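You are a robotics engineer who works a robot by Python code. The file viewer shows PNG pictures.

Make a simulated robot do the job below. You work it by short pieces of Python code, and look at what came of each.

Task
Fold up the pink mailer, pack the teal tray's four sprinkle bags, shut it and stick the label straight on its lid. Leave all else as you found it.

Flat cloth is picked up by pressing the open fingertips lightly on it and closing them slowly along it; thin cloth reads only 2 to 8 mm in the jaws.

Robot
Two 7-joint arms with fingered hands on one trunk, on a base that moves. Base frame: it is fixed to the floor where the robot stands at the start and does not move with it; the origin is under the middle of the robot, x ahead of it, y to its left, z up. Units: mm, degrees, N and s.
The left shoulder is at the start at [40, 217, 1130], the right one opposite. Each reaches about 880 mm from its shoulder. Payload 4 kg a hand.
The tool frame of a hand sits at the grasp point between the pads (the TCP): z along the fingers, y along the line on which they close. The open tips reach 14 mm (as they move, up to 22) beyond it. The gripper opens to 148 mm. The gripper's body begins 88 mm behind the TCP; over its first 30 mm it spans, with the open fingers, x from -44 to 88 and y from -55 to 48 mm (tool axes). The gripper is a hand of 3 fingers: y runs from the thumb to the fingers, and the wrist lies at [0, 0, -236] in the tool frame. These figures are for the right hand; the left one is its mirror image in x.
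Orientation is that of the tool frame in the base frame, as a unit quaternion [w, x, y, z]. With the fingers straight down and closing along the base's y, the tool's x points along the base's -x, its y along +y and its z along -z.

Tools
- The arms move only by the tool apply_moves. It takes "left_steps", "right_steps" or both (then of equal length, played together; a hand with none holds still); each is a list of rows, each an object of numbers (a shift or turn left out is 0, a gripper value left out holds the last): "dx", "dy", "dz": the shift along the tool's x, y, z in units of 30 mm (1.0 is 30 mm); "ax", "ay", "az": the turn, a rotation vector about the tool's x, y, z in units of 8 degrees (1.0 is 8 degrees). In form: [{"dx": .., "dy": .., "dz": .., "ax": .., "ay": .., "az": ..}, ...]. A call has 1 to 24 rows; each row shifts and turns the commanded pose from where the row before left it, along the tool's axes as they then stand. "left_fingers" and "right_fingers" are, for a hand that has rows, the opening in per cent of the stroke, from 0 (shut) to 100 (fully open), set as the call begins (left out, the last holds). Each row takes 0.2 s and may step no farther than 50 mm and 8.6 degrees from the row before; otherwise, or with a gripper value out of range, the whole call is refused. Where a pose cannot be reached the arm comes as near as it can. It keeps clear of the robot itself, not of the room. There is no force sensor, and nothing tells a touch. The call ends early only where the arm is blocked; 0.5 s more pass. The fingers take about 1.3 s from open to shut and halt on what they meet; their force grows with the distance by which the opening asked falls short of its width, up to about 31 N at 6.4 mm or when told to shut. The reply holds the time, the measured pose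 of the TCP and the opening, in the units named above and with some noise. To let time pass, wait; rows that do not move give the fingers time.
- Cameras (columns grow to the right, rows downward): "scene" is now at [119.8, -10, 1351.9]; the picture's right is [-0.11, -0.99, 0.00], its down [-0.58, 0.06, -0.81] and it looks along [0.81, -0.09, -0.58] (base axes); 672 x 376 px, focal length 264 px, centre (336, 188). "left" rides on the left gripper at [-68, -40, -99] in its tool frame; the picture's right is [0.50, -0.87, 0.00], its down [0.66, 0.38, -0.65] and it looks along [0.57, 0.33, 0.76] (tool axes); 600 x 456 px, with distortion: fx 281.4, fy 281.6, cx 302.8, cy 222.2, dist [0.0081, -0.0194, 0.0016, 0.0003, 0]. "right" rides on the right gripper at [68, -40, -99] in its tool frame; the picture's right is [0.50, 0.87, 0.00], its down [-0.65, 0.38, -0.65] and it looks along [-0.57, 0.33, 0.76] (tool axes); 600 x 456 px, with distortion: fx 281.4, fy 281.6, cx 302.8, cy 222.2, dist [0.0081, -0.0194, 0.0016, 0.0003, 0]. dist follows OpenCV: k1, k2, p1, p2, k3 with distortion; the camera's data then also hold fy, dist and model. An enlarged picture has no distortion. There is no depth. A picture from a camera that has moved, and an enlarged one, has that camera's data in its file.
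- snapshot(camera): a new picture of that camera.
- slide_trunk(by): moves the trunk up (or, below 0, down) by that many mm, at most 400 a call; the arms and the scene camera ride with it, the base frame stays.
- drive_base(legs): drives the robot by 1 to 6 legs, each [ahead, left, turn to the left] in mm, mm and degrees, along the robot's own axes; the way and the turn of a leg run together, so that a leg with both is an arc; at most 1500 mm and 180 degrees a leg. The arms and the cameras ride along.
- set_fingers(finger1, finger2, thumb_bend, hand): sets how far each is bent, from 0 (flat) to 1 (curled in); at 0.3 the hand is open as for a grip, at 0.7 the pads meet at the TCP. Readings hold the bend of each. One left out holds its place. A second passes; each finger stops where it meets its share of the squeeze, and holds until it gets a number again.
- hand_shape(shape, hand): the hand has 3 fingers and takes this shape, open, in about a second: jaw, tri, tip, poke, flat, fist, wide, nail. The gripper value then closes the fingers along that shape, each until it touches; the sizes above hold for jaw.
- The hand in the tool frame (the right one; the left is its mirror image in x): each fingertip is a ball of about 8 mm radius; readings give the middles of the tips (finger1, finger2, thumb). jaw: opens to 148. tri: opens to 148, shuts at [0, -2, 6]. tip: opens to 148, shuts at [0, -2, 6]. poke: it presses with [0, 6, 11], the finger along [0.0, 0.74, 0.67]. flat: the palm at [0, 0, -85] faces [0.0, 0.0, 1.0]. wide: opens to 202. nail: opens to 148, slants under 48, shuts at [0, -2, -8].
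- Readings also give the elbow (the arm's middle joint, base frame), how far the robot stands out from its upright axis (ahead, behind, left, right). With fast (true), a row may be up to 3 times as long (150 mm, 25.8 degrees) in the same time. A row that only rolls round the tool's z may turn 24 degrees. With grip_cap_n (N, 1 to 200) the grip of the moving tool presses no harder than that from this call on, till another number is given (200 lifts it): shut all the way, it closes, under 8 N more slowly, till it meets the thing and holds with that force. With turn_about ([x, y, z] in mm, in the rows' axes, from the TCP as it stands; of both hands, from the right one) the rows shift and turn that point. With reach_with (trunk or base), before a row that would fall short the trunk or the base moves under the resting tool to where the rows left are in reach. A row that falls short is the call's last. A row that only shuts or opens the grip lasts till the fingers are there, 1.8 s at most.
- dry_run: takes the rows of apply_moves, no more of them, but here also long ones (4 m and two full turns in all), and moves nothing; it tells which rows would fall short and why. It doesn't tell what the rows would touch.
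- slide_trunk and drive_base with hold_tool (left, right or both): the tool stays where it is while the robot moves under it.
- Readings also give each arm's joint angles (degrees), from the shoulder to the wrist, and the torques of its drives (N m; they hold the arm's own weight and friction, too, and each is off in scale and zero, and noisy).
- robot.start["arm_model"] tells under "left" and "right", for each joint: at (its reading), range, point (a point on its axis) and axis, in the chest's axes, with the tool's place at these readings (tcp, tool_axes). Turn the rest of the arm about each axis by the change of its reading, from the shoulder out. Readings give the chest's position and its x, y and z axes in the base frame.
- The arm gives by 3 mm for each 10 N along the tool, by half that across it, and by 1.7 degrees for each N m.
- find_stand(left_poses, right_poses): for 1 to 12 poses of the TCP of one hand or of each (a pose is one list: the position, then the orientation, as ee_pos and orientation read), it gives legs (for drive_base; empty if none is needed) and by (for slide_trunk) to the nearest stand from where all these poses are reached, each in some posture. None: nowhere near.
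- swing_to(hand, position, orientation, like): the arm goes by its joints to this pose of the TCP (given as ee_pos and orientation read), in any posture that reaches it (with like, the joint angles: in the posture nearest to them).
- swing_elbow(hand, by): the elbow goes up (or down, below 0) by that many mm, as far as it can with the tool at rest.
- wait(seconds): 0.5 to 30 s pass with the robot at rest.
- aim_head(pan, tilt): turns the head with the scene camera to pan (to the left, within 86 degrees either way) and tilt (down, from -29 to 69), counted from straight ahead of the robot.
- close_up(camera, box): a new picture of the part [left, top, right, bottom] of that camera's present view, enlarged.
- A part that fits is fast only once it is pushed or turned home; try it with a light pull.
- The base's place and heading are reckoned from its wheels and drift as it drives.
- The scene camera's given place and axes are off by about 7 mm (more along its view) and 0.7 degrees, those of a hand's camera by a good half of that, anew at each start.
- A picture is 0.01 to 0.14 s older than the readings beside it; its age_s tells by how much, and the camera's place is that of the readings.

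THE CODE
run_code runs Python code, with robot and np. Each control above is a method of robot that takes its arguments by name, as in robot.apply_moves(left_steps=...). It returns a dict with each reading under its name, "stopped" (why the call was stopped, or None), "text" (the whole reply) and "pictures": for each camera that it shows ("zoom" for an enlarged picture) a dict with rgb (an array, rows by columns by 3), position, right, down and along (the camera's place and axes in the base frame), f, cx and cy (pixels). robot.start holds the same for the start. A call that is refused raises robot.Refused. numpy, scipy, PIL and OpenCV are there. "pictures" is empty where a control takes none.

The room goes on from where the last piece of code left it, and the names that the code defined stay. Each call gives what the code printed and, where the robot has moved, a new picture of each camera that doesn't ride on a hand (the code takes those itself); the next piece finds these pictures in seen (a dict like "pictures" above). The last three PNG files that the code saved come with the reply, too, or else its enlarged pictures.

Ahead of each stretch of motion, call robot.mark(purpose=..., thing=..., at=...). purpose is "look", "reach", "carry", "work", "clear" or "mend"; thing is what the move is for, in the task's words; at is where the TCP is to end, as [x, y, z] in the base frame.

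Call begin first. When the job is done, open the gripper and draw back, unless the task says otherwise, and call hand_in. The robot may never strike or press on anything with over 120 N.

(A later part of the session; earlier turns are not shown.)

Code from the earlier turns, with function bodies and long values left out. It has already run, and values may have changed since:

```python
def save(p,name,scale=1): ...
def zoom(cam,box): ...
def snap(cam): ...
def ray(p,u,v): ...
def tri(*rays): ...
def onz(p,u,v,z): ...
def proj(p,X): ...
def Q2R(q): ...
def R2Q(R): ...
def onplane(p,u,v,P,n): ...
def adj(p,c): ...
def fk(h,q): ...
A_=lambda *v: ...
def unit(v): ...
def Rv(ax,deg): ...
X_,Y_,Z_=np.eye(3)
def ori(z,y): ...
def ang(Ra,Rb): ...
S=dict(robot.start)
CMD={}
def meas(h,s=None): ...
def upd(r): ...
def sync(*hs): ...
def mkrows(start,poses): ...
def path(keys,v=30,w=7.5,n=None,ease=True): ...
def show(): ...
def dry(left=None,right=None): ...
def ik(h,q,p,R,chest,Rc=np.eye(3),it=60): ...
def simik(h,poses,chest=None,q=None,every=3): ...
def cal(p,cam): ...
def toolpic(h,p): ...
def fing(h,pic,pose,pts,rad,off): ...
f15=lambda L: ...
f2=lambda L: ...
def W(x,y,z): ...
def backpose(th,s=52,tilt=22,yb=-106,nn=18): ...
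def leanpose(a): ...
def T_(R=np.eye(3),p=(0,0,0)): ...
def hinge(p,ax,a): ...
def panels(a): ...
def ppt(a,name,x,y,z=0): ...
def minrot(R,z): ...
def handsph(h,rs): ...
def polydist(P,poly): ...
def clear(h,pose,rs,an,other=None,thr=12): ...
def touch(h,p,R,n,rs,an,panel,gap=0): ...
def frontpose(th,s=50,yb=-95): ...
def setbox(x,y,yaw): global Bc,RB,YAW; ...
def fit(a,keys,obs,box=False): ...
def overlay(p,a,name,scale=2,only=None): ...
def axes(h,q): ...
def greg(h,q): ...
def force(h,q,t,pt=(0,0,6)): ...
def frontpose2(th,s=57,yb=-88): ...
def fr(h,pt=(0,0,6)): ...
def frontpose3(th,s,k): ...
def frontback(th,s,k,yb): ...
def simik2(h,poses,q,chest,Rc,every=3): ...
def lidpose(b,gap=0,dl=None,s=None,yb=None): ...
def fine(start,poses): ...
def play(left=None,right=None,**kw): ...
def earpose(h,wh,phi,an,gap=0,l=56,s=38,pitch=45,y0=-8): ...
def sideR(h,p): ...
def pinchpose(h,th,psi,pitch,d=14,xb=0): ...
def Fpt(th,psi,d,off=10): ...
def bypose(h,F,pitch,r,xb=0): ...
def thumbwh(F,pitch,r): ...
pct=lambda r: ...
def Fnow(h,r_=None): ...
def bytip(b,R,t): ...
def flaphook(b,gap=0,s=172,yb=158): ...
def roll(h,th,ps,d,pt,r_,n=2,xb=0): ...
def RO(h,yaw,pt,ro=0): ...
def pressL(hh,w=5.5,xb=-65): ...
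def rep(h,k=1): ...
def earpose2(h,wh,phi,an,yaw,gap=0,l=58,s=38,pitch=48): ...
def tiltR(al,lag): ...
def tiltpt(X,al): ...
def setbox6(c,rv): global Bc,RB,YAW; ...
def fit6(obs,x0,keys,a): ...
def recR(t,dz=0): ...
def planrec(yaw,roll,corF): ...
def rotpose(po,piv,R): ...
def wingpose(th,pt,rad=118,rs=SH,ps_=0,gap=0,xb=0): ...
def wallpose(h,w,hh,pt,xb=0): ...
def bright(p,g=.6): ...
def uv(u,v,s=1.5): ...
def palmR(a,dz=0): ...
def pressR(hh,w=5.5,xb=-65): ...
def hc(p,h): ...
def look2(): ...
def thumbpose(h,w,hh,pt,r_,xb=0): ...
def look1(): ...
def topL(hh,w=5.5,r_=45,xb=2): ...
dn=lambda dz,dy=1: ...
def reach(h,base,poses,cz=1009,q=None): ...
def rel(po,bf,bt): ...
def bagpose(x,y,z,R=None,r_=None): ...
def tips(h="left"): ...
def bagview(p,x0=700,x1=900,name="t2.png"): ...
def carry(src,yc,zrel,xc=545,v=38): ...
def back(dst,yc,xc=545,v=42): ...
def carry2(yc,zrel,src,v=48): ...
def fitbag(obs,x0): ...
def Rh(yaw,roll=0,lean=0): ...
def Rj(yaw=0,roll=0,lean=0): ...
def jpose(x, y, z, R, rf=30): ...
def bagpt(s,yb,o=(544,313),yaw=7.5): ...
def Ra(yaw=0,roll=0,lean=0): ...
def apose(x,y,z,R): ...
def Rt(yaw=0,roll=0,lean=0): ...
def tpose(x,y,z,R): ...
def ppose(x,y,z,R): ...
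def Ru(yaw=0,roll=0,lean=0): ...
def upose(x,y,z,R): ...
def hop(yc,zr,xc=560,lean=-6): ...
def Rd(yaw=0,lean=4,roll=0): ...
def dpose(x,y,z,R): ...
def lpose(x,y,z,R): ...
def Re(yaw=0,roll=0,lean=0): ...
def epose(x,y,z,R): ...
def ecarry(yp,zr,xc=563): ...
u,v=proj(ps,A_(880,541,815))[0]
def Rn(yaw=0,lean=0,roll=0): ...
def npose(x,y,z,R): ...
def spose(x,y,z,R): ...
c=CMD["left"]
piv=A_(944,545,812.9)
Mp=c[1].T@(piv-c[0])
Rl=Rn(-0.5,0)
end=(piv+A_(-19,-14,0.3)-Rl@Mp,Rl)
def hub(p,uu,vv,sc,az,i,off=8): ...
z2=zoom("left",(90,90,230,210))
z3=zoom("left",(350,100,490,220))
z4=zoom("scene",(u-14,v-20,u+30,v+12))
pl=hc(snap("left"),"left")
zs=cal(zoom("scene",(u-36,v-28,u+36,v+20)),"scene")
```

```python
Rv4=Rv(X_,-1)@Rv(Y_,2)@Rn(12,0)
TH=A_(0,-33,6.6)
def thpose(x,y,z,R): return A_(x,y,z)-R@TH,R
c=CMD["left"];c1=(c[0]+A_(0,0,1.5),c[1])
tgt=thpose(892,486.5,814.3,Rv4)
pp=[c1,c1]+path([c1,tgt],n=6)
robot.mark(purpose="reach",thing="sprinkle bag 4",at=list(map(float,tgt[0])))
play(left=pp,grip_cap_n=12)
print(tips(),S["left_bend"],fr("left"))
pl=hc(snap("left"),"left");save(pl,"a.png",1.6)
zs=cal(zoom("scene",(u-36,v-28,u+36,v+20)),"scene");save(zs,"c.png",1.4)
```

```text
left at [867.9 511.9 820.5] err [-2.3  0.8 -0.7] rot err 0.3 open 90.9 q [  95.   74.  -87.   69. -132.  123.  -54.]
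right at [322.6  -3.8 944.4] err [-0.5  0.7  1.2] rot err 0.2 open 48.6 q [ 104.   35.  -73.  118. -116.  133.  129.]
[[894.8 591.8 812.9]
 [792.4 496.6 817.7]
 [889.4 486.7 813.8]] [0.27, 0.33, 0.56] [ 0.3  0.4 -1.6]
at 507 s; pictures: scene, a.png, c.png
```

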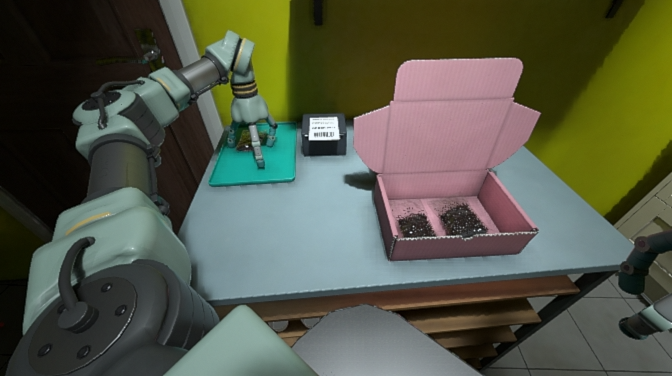

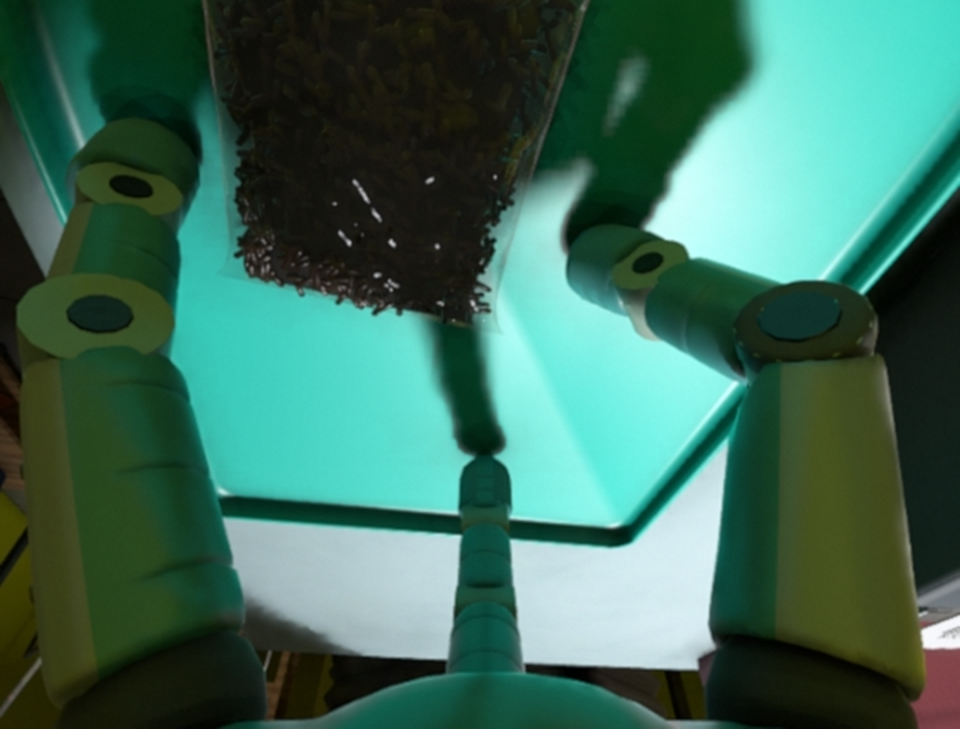

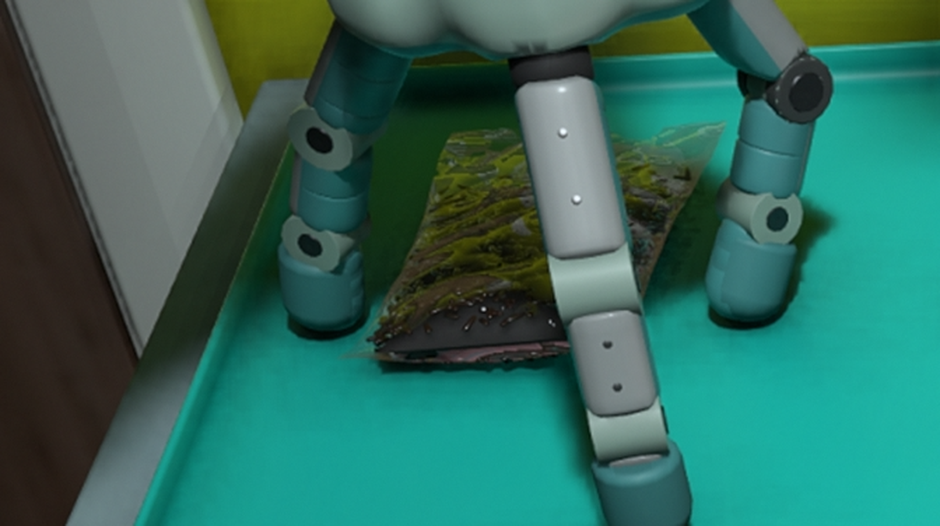

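```python
c=CMD["left"]
play(left=[(c[0]+A_(0.5,0.5,-1.6),c[1])],quiet=True)
print(tips(),fr("left"))
upd(robot.set_fingers(finger1=0.43,hand="left"))
print(tips(),S["left_bend"],fr("left"))
pl=hc(snap("left"),"left");save(pl,"a.png",1.6)
zs=cal(zoom("scene",(u-36,v-28,u+36,v+20)),"scene");save(zs,"c.png",1.4)
```

```text
[[895.3 591.7 812.4]
 [792.9 496.5 817.2]
 [889.9 486.6 813.3]] [ 1.1  1.3 -4. ]
[[893.  588.6 812.1]
 [792.6 496.9 816.6]
 [889.6 487.  812.7]] [0.31, 0.33, 0.57] [-0.4  1.4 -2.2]
at 509 s; pictures: scene, a.png, c.png
```

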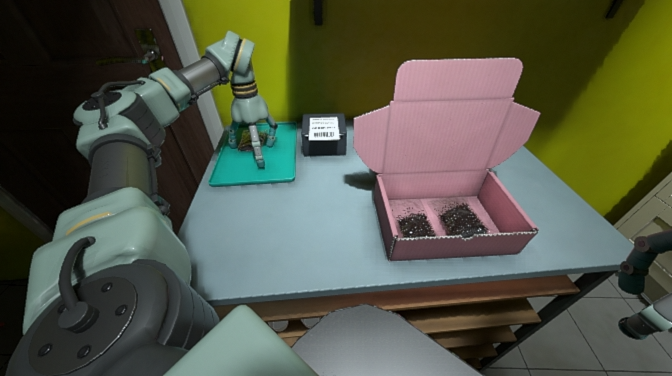

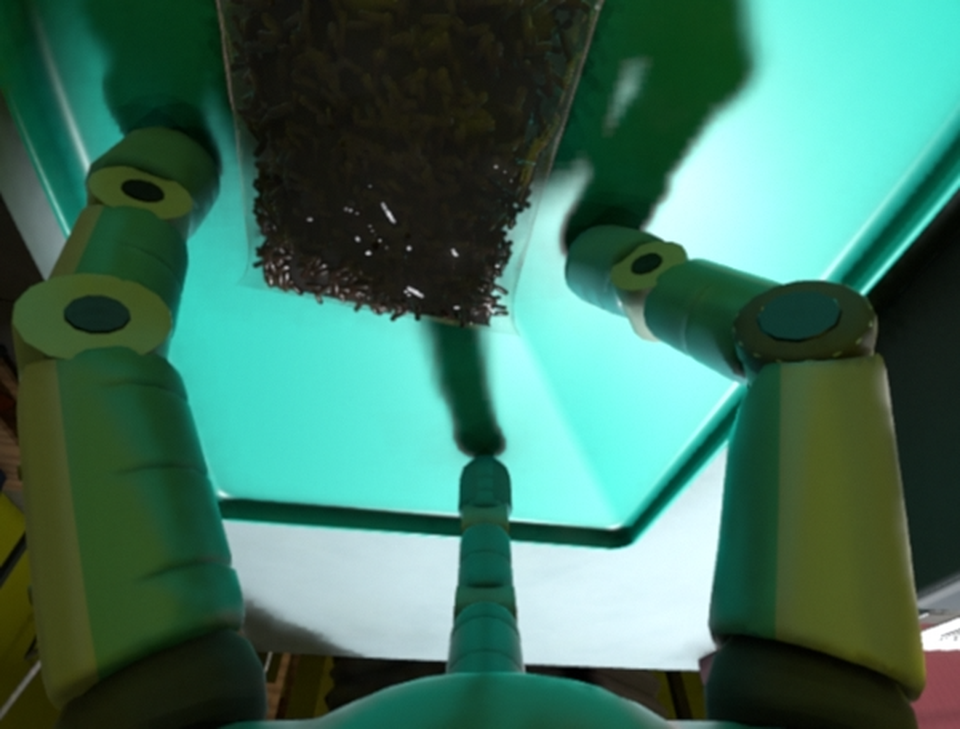

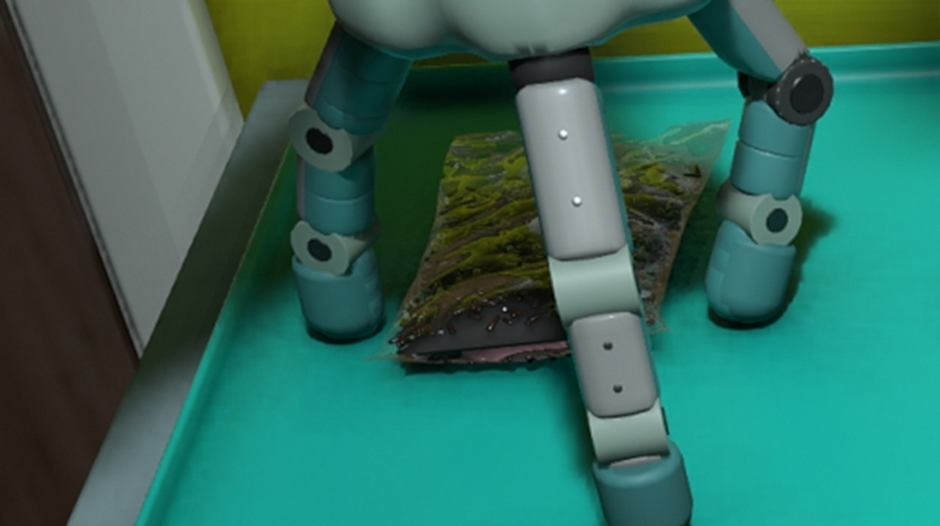

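```python
upd(robot.wait(seconds=0.8))
print(tips(),S["left_bend"],fr("left"))
pl=hc(snap("left"),"left");save(pl,"a.png",1.6)
zs=cal(zoom("scene",(u-36,v-28,u+36,v+20)),"scene");save(zs,"c.png",1.4)
```

```text
[[891.5 585.9 810.5]
 [792.7 497.1 816.7]
 [889.7 487.2 812.7]] [0.32, 0.33, 0.57] [ 0.3  0.7 -3.7]
at 509 s; pictures: scene, a.png, c.png
```

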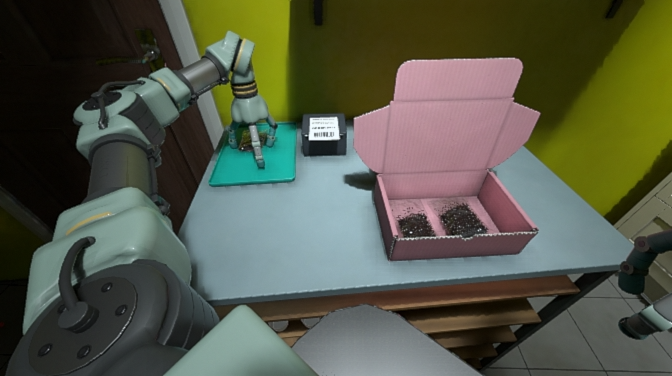

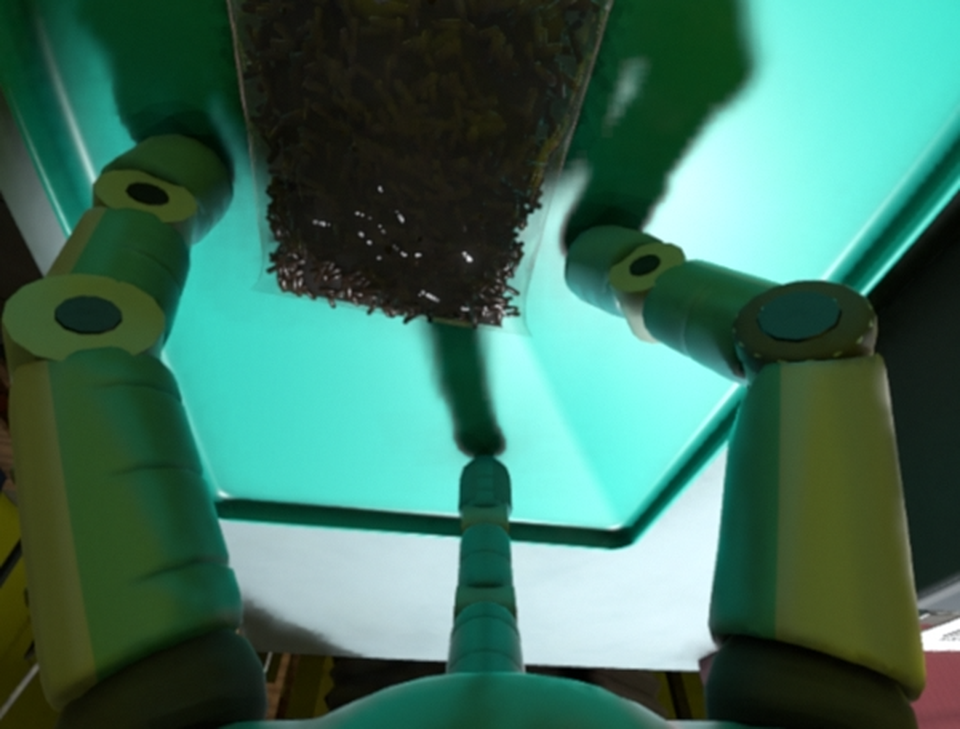

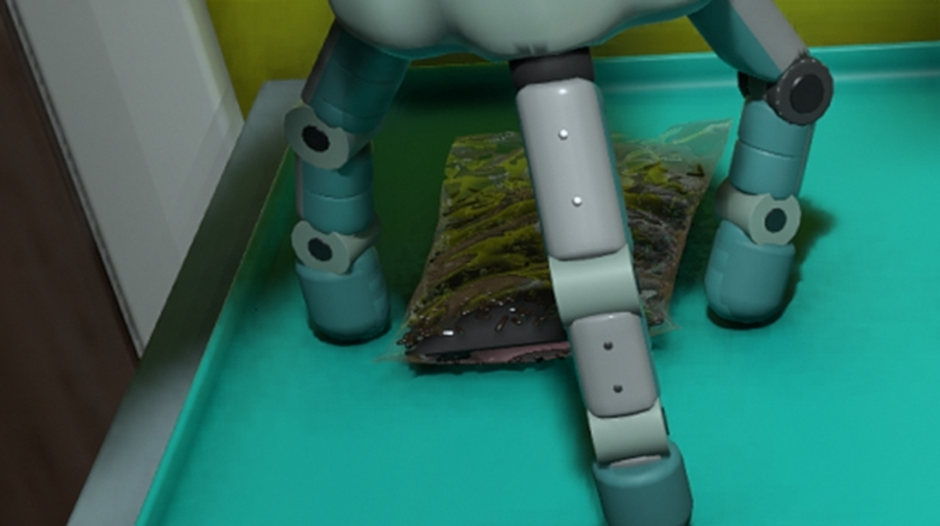

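```python
upd(robot.wait(seconds=0.8))
print(tips(),S["left_bend"],fr("left"),S["left_fingertips"])
pl=hc(snap("left"),"left");save(pl,"a.png",1.6)
zs=cal(zoom("scene",(u-36,v-28,u+36,v+20)),"scene");save(zs,"c.png",1.4)
```

```text
[[891.5 585.9 810.5]
 [792.7 497.1 816.7]
 [889.7 487.2 812.7]] [0.32, 0.33, 0.57] [ 0.1  0.7 -2.8] [[-66.6, 39.3, 6.9], [66.4, 38.8, 5.7], [0.5, -33.2, 6.3]]
at 510 s; pictures: scene, a.png, c.png
```

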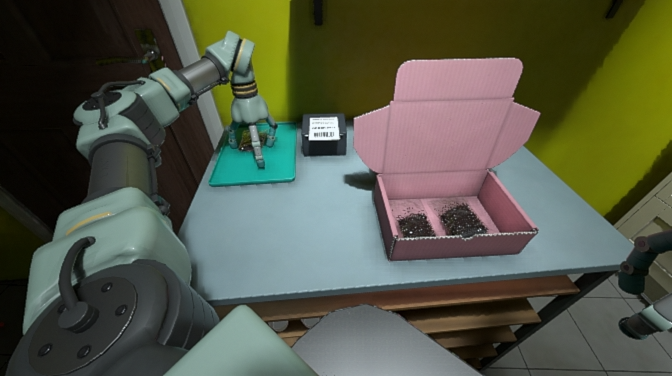

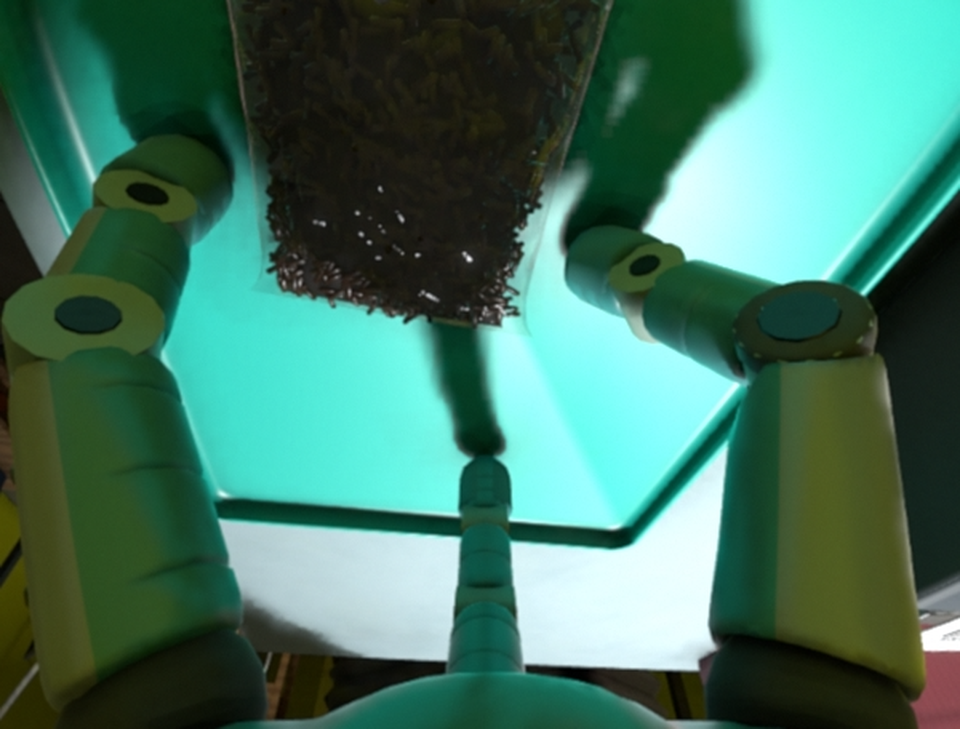

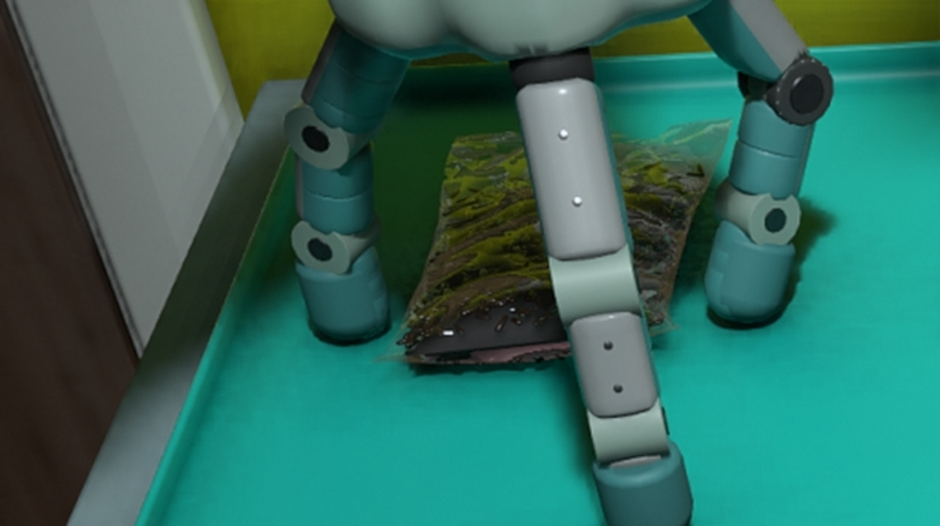

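```python
upd(robot.set_fingers(thumb_bend=0.61,hand="left"))
print(tips(),S["left_bend"],fr("left"),S["left_fingertips"])
pl=hc(snap("left"),"left");save(pl,"a.png",1.6)
zs=cal(zoom("scene",(u-36,v-28,u+36,v+20)),"scene");save(zs,"c.png",1.4)
```

```text
[[891.4 585.9 810.3]
 [792.4 497.3 816.8]
 [885.1 492.4 813.2]] [0.32, 0.33, 0.6] [ 0.1  1.2 -1.4] [[-66.6, 39.3, 6.9], [66.4, 38.8, 5.7], [0.2, -26.4, 5.8]]
at 511 s; pictures: scene, a.png, c.png
```

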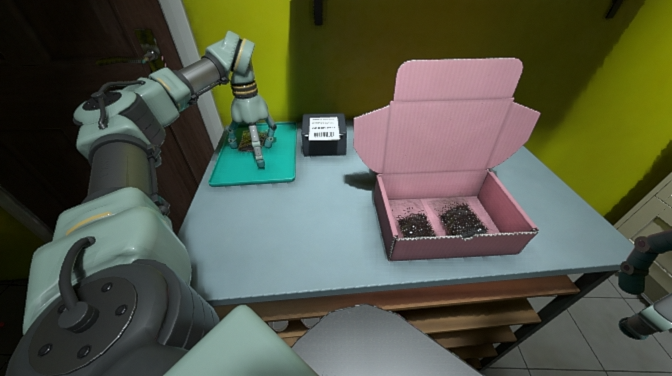

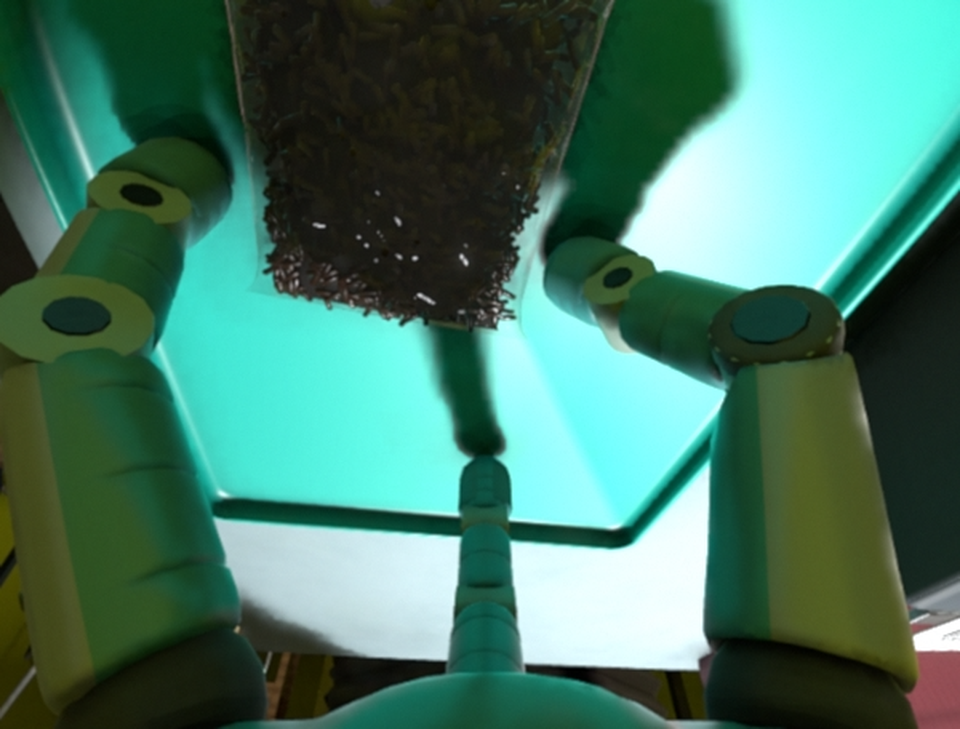

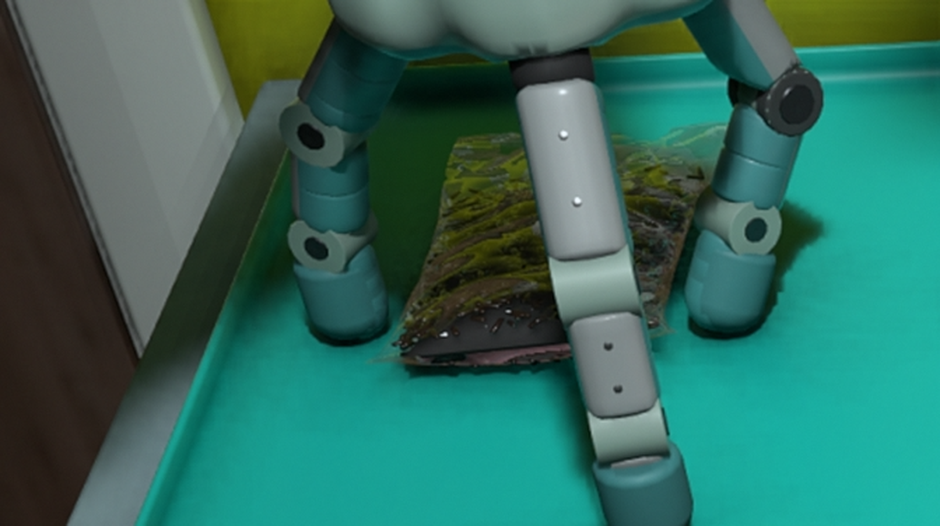

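```python
c=CMD["left"];pl0=pl
up=(c[0]+A_(-6,-2,21),c[1])
robot.mark(purpose="carry",thing="sprinkle bag 4",at=[560,148,845])
play(left=path([c,up],n=3))
print(tips(),S["left_bend"],fr("left"),S["left_fingertips"])
pl=hc(snap("left"),"left");save(pl,"a.png",1.6)
zs=cal(zoom("scene",(u-36,v-28,u+36,v+20)),"scene");save(zs,"c.png",1.4)
```

```text
left at [862.8 510.3 839. ] err [-1.9  0.7 -1.6] rot err 0.5 open 77.3 q [  98.   74.  -88.   70. -134.  127.  -55.]
right at [322.6  -3.8 944.4] err [-0.5  0.7  1.2] rot err 0.2 open 48.6 q [ 104.   35.  -73.  118. -116.  133.  129.]
[[886.1 582.7 830.7]
 [787.2 495.2 836.5]
 [880.8 490.5 833.4]] [0.33, 0.33, 0.59] [-0.7  1.2 -0.1] [[-65.8, 38.6, 6.2], [66.4, 38.8, 5.7], [-0.5, -26.8, 5.2]]
at 513 s; pictures: scene, a.png, c.png
```

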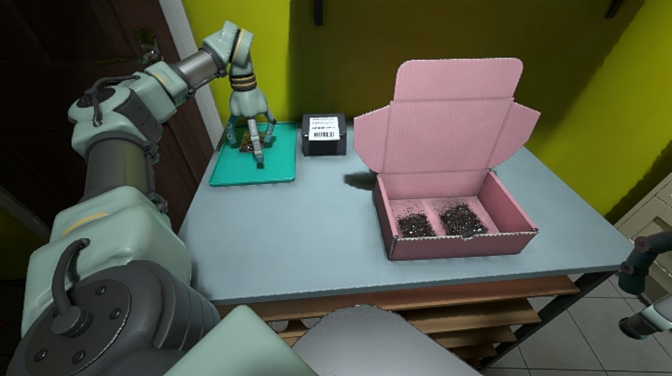

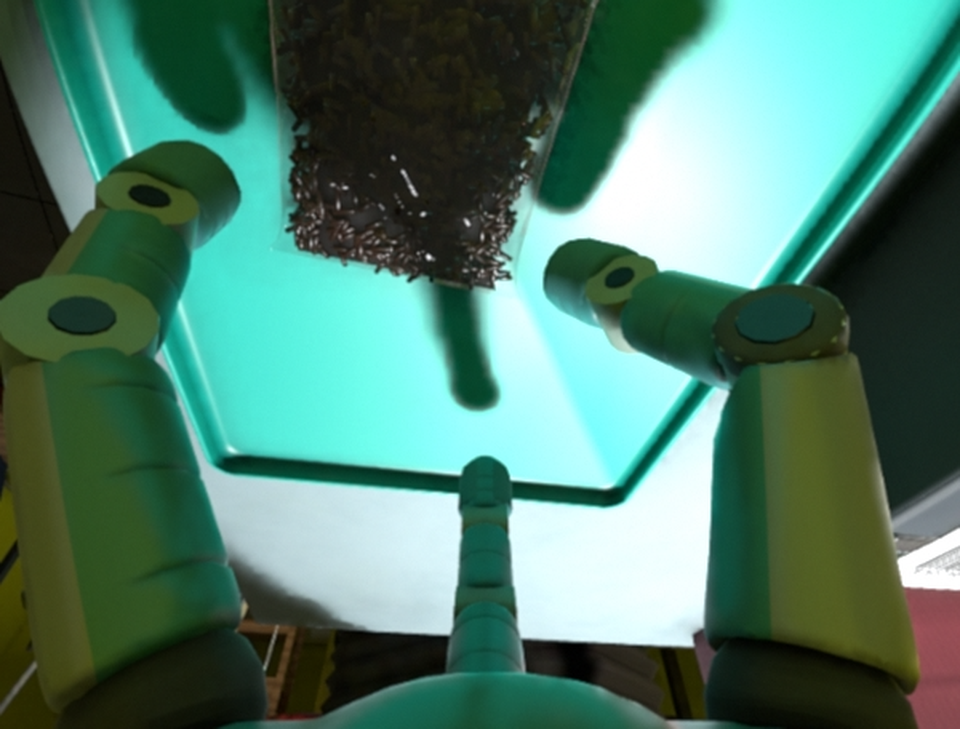

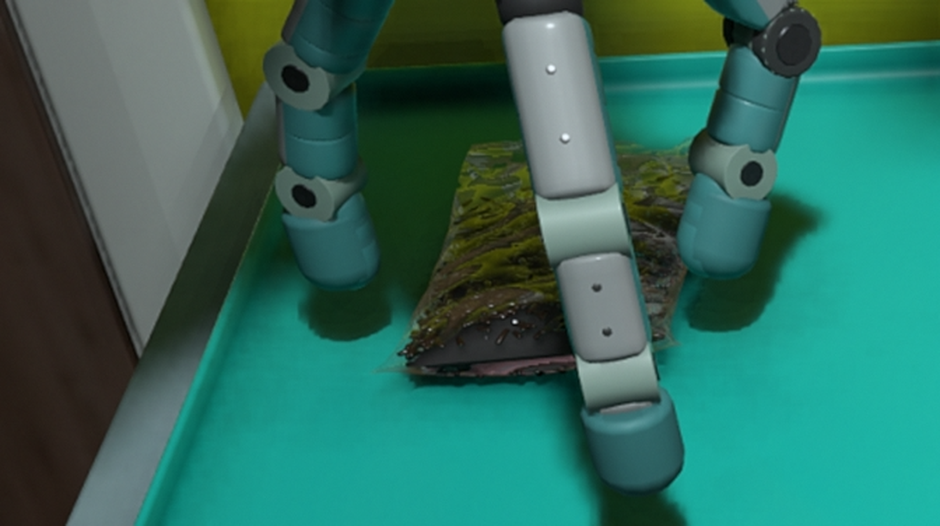

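```python
a0,b0=onz(pl0,*uv(247,289,1.6),813),onz(pl0,*uv(531,338,1.6),816.5)
a1,b1=onz(pl,*uv(269,249,1.6),813),onz(pl,*uv(524,288,1.6),816.5)
print(a0,b0,a1,b1,sep="\n")
for p,l,r_ in ((pl0,(226,0),(615,0)),(pl,(270,0),(601,0))):
    print(onz(p,*uv(*l,1.6),811),onz(p,*uv(*r_,1.6),814))
print(tri(ray(pl,*uv(269,249,1.6)),ray(zs,*uv(377,370,1.4))),tri(ray(pl,*uv(524,288,1.6)),ray(zs,*uv(682,344,1.4))))
```

```text
[867.3 577.8 813. ]
[868.2 498.  816.5]
[861.5 576.3 813. ]
[865.4 497.2 816.5]
[932.1 573.5 811. ] [946.3 504.1 814. ]
[924.3 570.3 811. ] [938.9 499.8 814. ]
(array([860.9, 575.3, 811.3]), [1.631203604544291, 1.6312036045443614]) (array([863.1, 497. , 813.1]), [0.627526507668538, 0.627526507668582])
at 513 s; pictures: none, as the robot has not moved
```

```python
robot.mark(purpose="mend",thing="sprinkle bag 4",at=[866,516,819])
upd(robot.set_fingers(finger1=0.345,thumb_bend=0.52,hand="left"))
print(S["left_fingertips"],S["left_bend"])
Rv4=Rv(X_,-1)@Rv(Y_,2)@Rn(14,0)
F1=A_(-64.1,37,6.5)
tgt=(A_(886.5+2.1,587.2-0.7,811.0)-Rv4@F1,Rv4)
c=CMD["left"]
play(left=path([c,(tgt[0]+A_(0,0,12),Rv4),tgt],v=7),grip_cap_n=20)
print(tips(),S["left_bend"],fr("left"),S["left_fingertips"])
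pl=hc(snap("left"),"left");save(pl,"a.png",1.6)
zs=cal(zoom("scene",(u-36,v-28,u+36,v+20)),"scene");save(zs,"c.png",1.4)
```

```text
[[-65.5, 36.8, 5.4], [66.4, 38.8, 5.7], [0.9, -40.3, 5.7]] [0.34, 0.33, 0.52]
left at [867.6 515.6 819.8] err [-0.8  0.1  0.4] rot err 0.3 open 86.1 q [  94.   75.  -86.   69. -132.  122.  -51.]
right at [322.4  -3.9 944.4] err [-0.7  0.6  1.2] rot err 0.2 open 48.6 q [ 104.   35.  -73.  118. -116.  133.  129.]
[[888.9 587.5 812.7]
 [792.8 497.3 816.7]
 [894.8 485.9 813.7]] [0.34, 0.33, 0.52] [-0.4  1.3 -3. ] [[-65.5, 36.8, 5.4], [66.4, 38.8, 5.7], [0.9, -40.3, 5.7]]
at 515 s; pictures: scene, a.png, c.png
```

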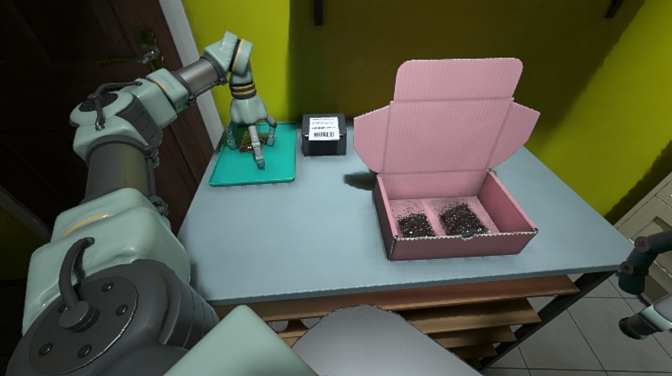

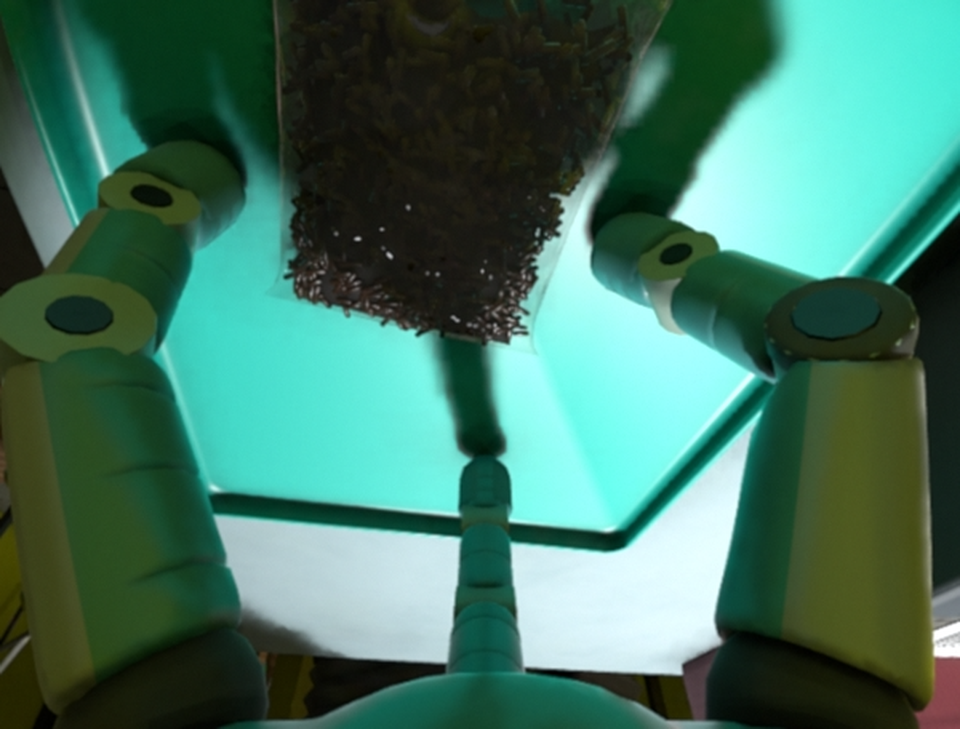

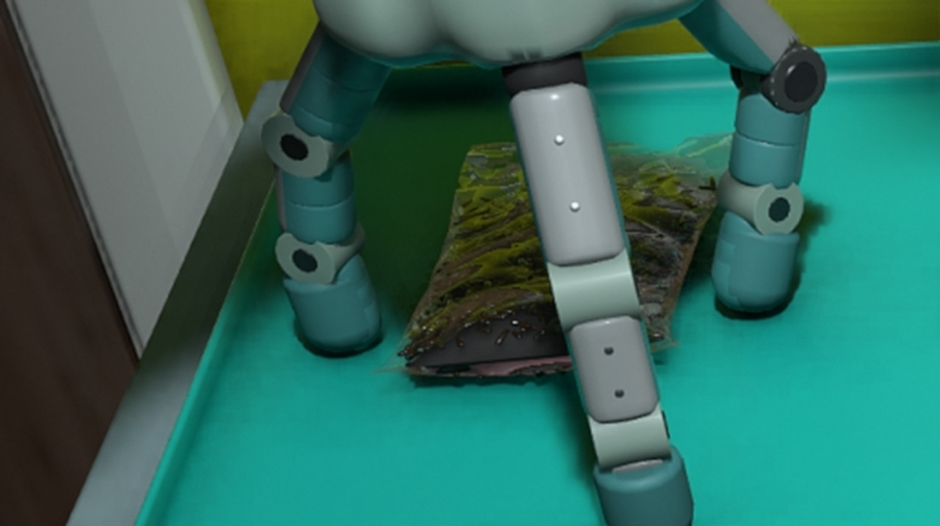

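```python
robot.mark(purpose="reach",thing="sprinkle bag 4",at=[867,516,819])
upd(robot.set_fingers(thumb_bend=0.63,hand="left"))
T=tips();sp=np.linalg.norm(T[0]-T[2]);print(T,sp,S["left_bend"],fr("left"),S["left_fingertips"])
pl0=hc(snap("left"),"left");save(pl0,"b.png",1.6)
if sp>90:
    c=CMD["left"];up=(c[0]+A_(-6,-2,21),c[1])
    robot.mark(purpose="carry",thing="sprinkle bag 4",at=[560,148,845])
    play(left=path([c,up],n=3))
    T=tips();print(T,np.linalg.norm(T[0]-T[2]),S["left_bend"],fr("left"),S["left_fingertips"])
pl=hc(snap("left"),"left");save(pl,"a.png",1.6)
zs=cal(zoom("scene",(u-36,v-28,u+36,v+20)),"scene");save(zs,"c.png",1.4)
```

```text
[[887.  583.8 812.2]
 [791.8 498.1 816.7]
 [881.3 501.3 814. ]] 82.7933572214582 [0.36, 0.33, 0.63] [ 0.4 -1.1 -3.6] [[-61.7, 33.9, 6.7], [66.4, 38.8, 5.7], [0.0, -21.3, 5.8]]
at 517 s; pictures: scene, b.png, a.png, c.png
```

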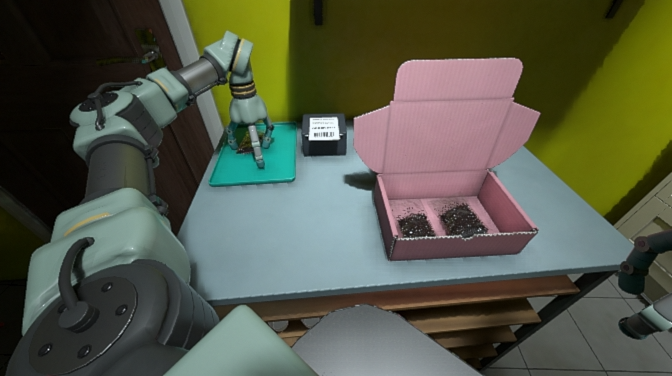

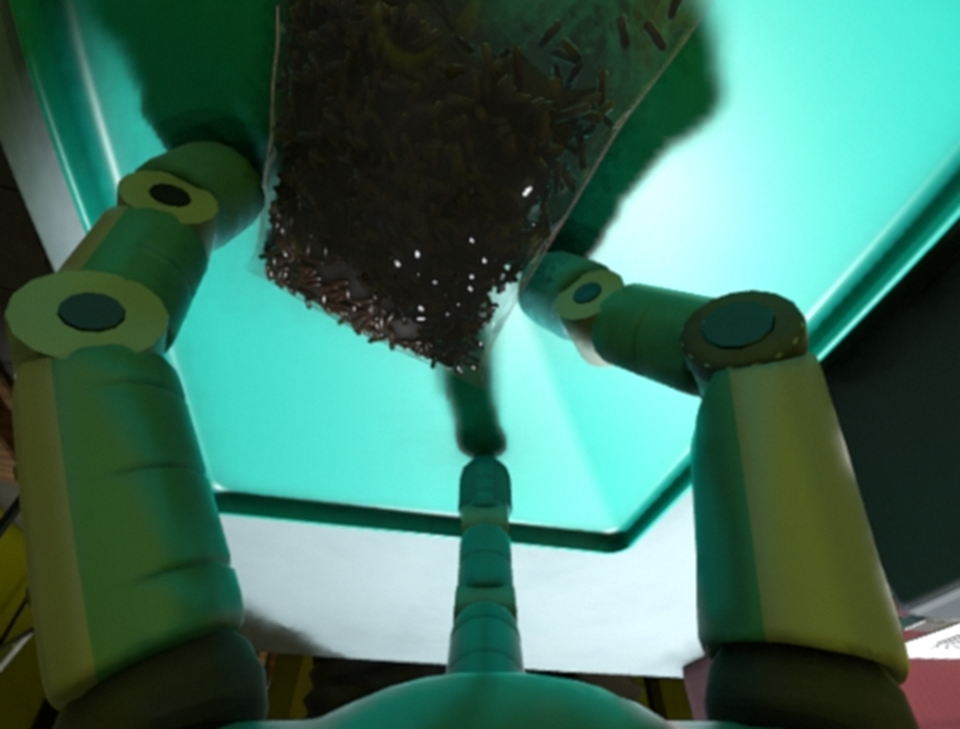

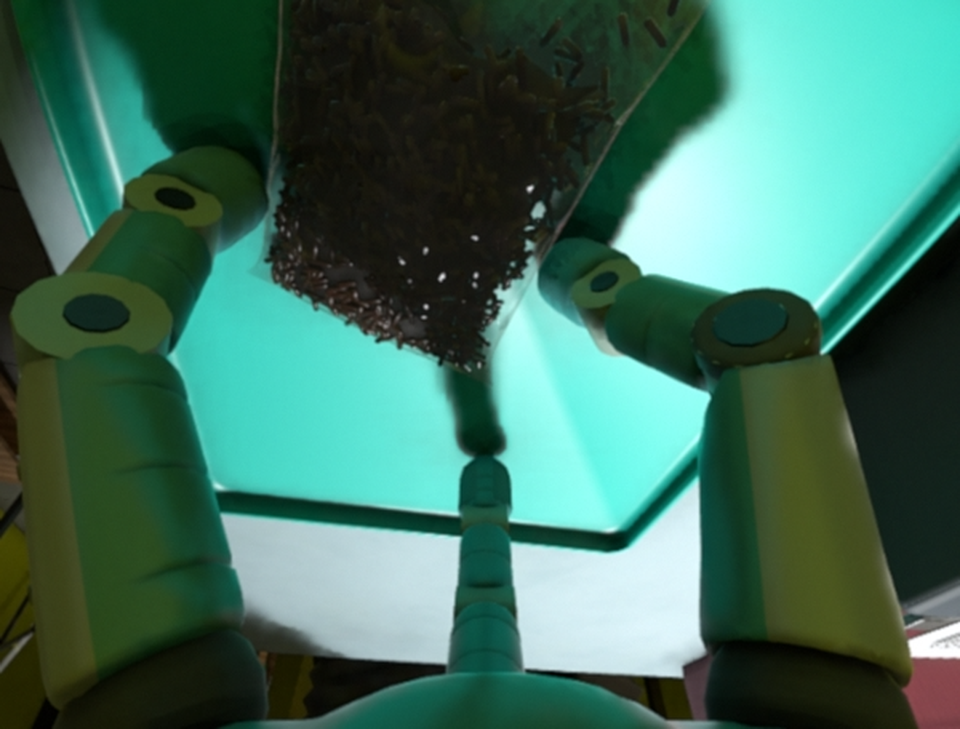

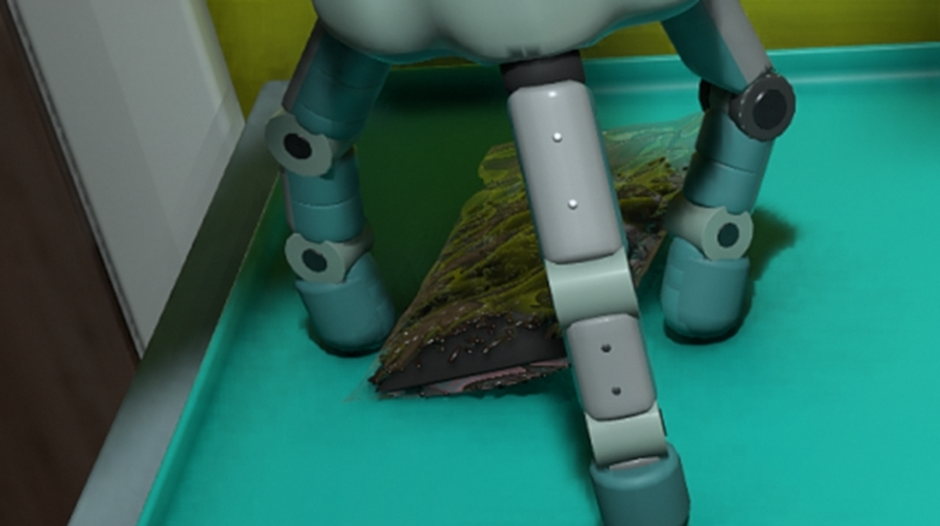

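```python
c=CMD["left"]
hov=npose(905,535,832,Rn(-0.5))
mid=(c[0]+A_(3,3,15),c[1])
pp=[c,c]+path([c,mid,hov],v=18,w=6)
robot.mark(purpose="mend",thing="sprinkle bag 4",at=list(map(float,hov[0])))
play(left=pp,lf=pct(66),grip_cap_n=10)
r=upd(robot.drive_base(legs=[[0,29.5,-9]],hold_tool="left"));print(r["text"][:300])
sync();show()
print(tips(),S["left_bend"],fr("left"))
pl=hc(snap("left"),"left");save(pl,"a.png",1.6)
ps=snap("scene");u,v=proj(ps,A_(885,540,815))[0]
zs=cal(zoom("scene",(u-36,v-28,u+36,v+20)),"scene");save(zs,"c.png",1.4)
```

```text
left at [903.3 536.  839.9] err [-1.7  1.   0.9] rot err 0.2 open 113.8 q [ 100.   70.  -90.   56. -135.  123.  -76.]
right at [322.6  -3.7 944.4] err [-0.5  0.8  1.2] rot err 0.2 open 48.6 q [ 104.   35.  -73.  118. -116.  133.  129.]
time_s: 521.4
left_ee_pos: [902.4, 539.3, 839.8]
left_orientation: [0.0, -0.255, 0.967, -0.001]
left_opening: 113.8
left_shape: jaw
left_bend: [0.39, 0.39, 0.39]
left_fingertips: [[-57.5, 33.4, 5.3], [57.1, 33.0, 5.6], [-0.6, -66.3, 6.0]]
left_joint angles: [102.3, 87.1, -89.2, 71.7, -139.2, 128.1, 
left at [902.4 539.3 839.8] err [0. 0. 0.] rot err 0.0 open 113.8 q [ 102.   87.  -89.   72. -139.  128.  -71.]
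right at [287.3  -7.7 943.1] err [0. 0. 0.] rot err 0.0 open 48.6 q [ 104.   36.  -73.  118. -116.  133.  129.]
[[936.  596.7 834.4]
 [836.5 539.8 834.2]
 [935.6 481.9 833.9]] [0.39, 0.39, 0.39] [-0.   0.9 -1.1]
at 521 s; pictures: scene, a.png, c.png
```

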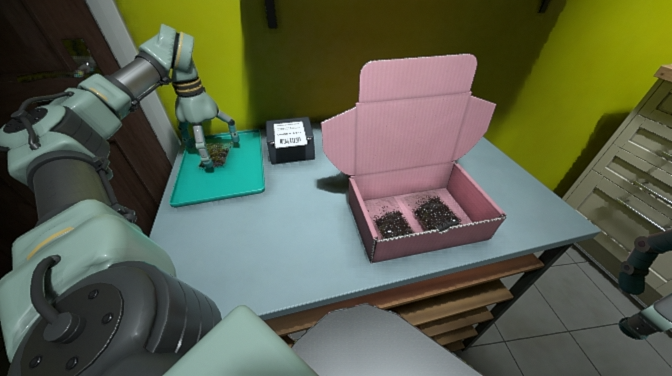

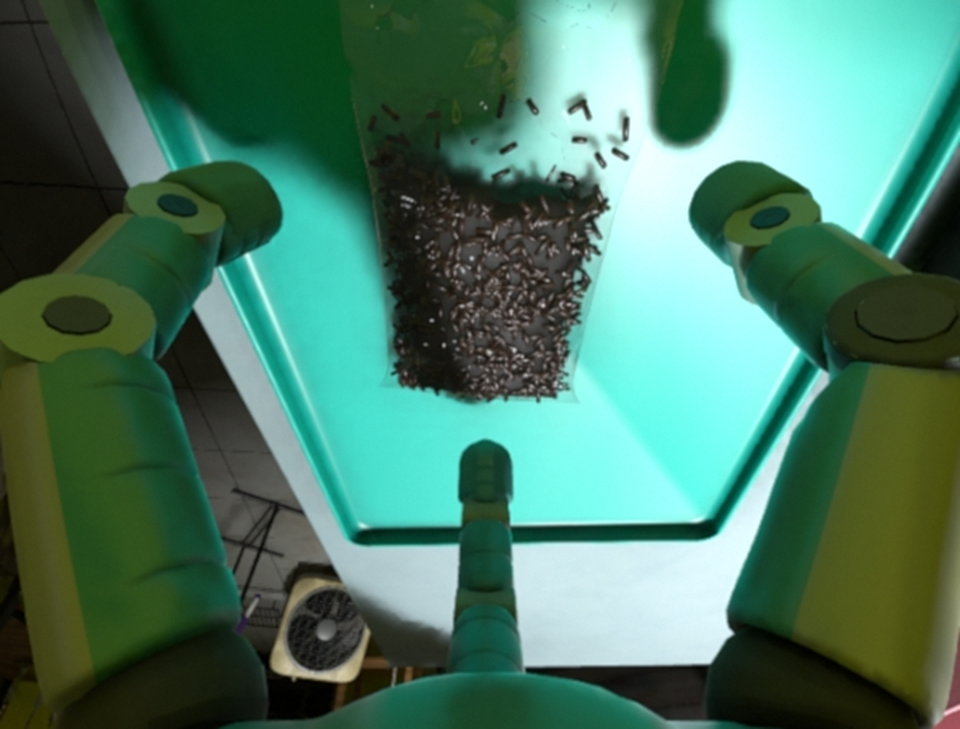

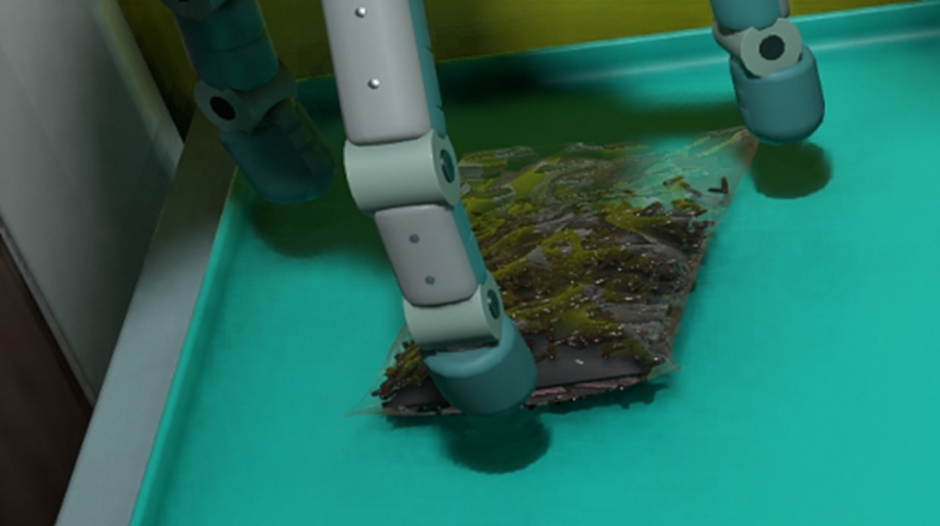

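```python
print(tri(ray(pl,*uv(381,385,1.6)),ray(zs,*uv(346,414,1.4))))
print(tri(ray(pl,*uv(579,403,1.6)),ray(zs,*uv(680,368,1.4))))
print("edges far",onz(pl,*uv(340,10,1.6),808),onz(pl,*uv(675,10,1.6),812))
print("far right",onz(zs,*uv(760,126,1.4),808),"rim",onz(zs,*uv(650,38,1.4),814),onz(zs,*uv(300,80,1.4),814))
print("tray front rim",onz(pl,*uv(550,543,1.6),814),onz(pl,*uv(380,546,1.6),814),"left rim",onz(pl,*uv(278,380,1.6),814))
print(proj(zs,tips())*1.4, proj(pl,tips())*1.6)
print({k:S[k] for k in S if "base" in k or "chest" in k})
```

```text
(array([857.4, 579.5, 810.4]), [0.4490869446150783, 0.44908694461462323])
(array([850.9, 502.1, 815.1]), [0.20662113705277102, 0.20662113705295684])
edges far [974.9 571.2 808. ] [974.6 495.8 812. ]
far right [968.5 492.  808. ] rim [1011.9  521.9  814. ] [1011.1  612.3  814. ]
tray front rim [735.2 503.3 814. ] [732.9 599.6 814. ] left rim [863.8 617.4 814. ]
[[284.5 156.1]
 [477.1 360. ]
 [766.6 100.6]] [[241.5 220.8]
 [482.5 465.4]
 [719.1 217.2]]
{'chest position': [158.0, 377.2, 1007.7], 'chest axes': [[0.6268, -0.7792, -0.0034], [0.7792, 0.6268, -0.0017], [0.0035, -0.0016, 1.0]]}
at 521 s; pictures: none, as the robot has not moved
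```

```python
R0=Rn(0)
tgt=(A_(902.5,536.3,819.8),R0)
robot.mark(purpose="reach",thing="sprinkle bag 4",at=list(map(float,tgt[0])))
play(left=path([CMD["left"],tgt],v=9,w=5),lf=pct(62.5),grip_cap_n=10)
print(tips(),S["left_bend"],fr("left"))
upd(robot.set_fingers(finger2=0.555,hand="left"))
print(tips(),S["left_bend"],fr("left"))
pl=hc(snap("left"),"left");save(pl,"a.png",1.6)
zs=cal(zoom("scene",(u-36,v-28,u+36,v+20)),"scene");save(zs,"c.png",1.4)
```

```text
left at [904.2 535.5 818.9] err [ 1.7 -0.8 -0.9] rot err 0.1 open 107.5 q [  99.   87.  -90.   72. -135.  122.  -66.]
right at [287.3  -7.5 943.2] err [0.  0.2 0.1] rot err 0.0 open 48.6 q [ 104.   35.  -73.  118. -116.  133.  129.]
[[935.1 588.9 813. ]
 [842.3 534.7 813.3]
 [934.7 481.4 813.2]] [0.41, 0.41, 0.42] [ 1.2  0.8 -4.6]
[[934.4 590.2 812.7]
 [851.6 535.2 812.2]
 [934.3 481.2 813.4]] [0.4, 0.46, 0.41] [ 1.5  2.2 -4.7]
at 524 s; pictures: scene, a.png, c.png
```

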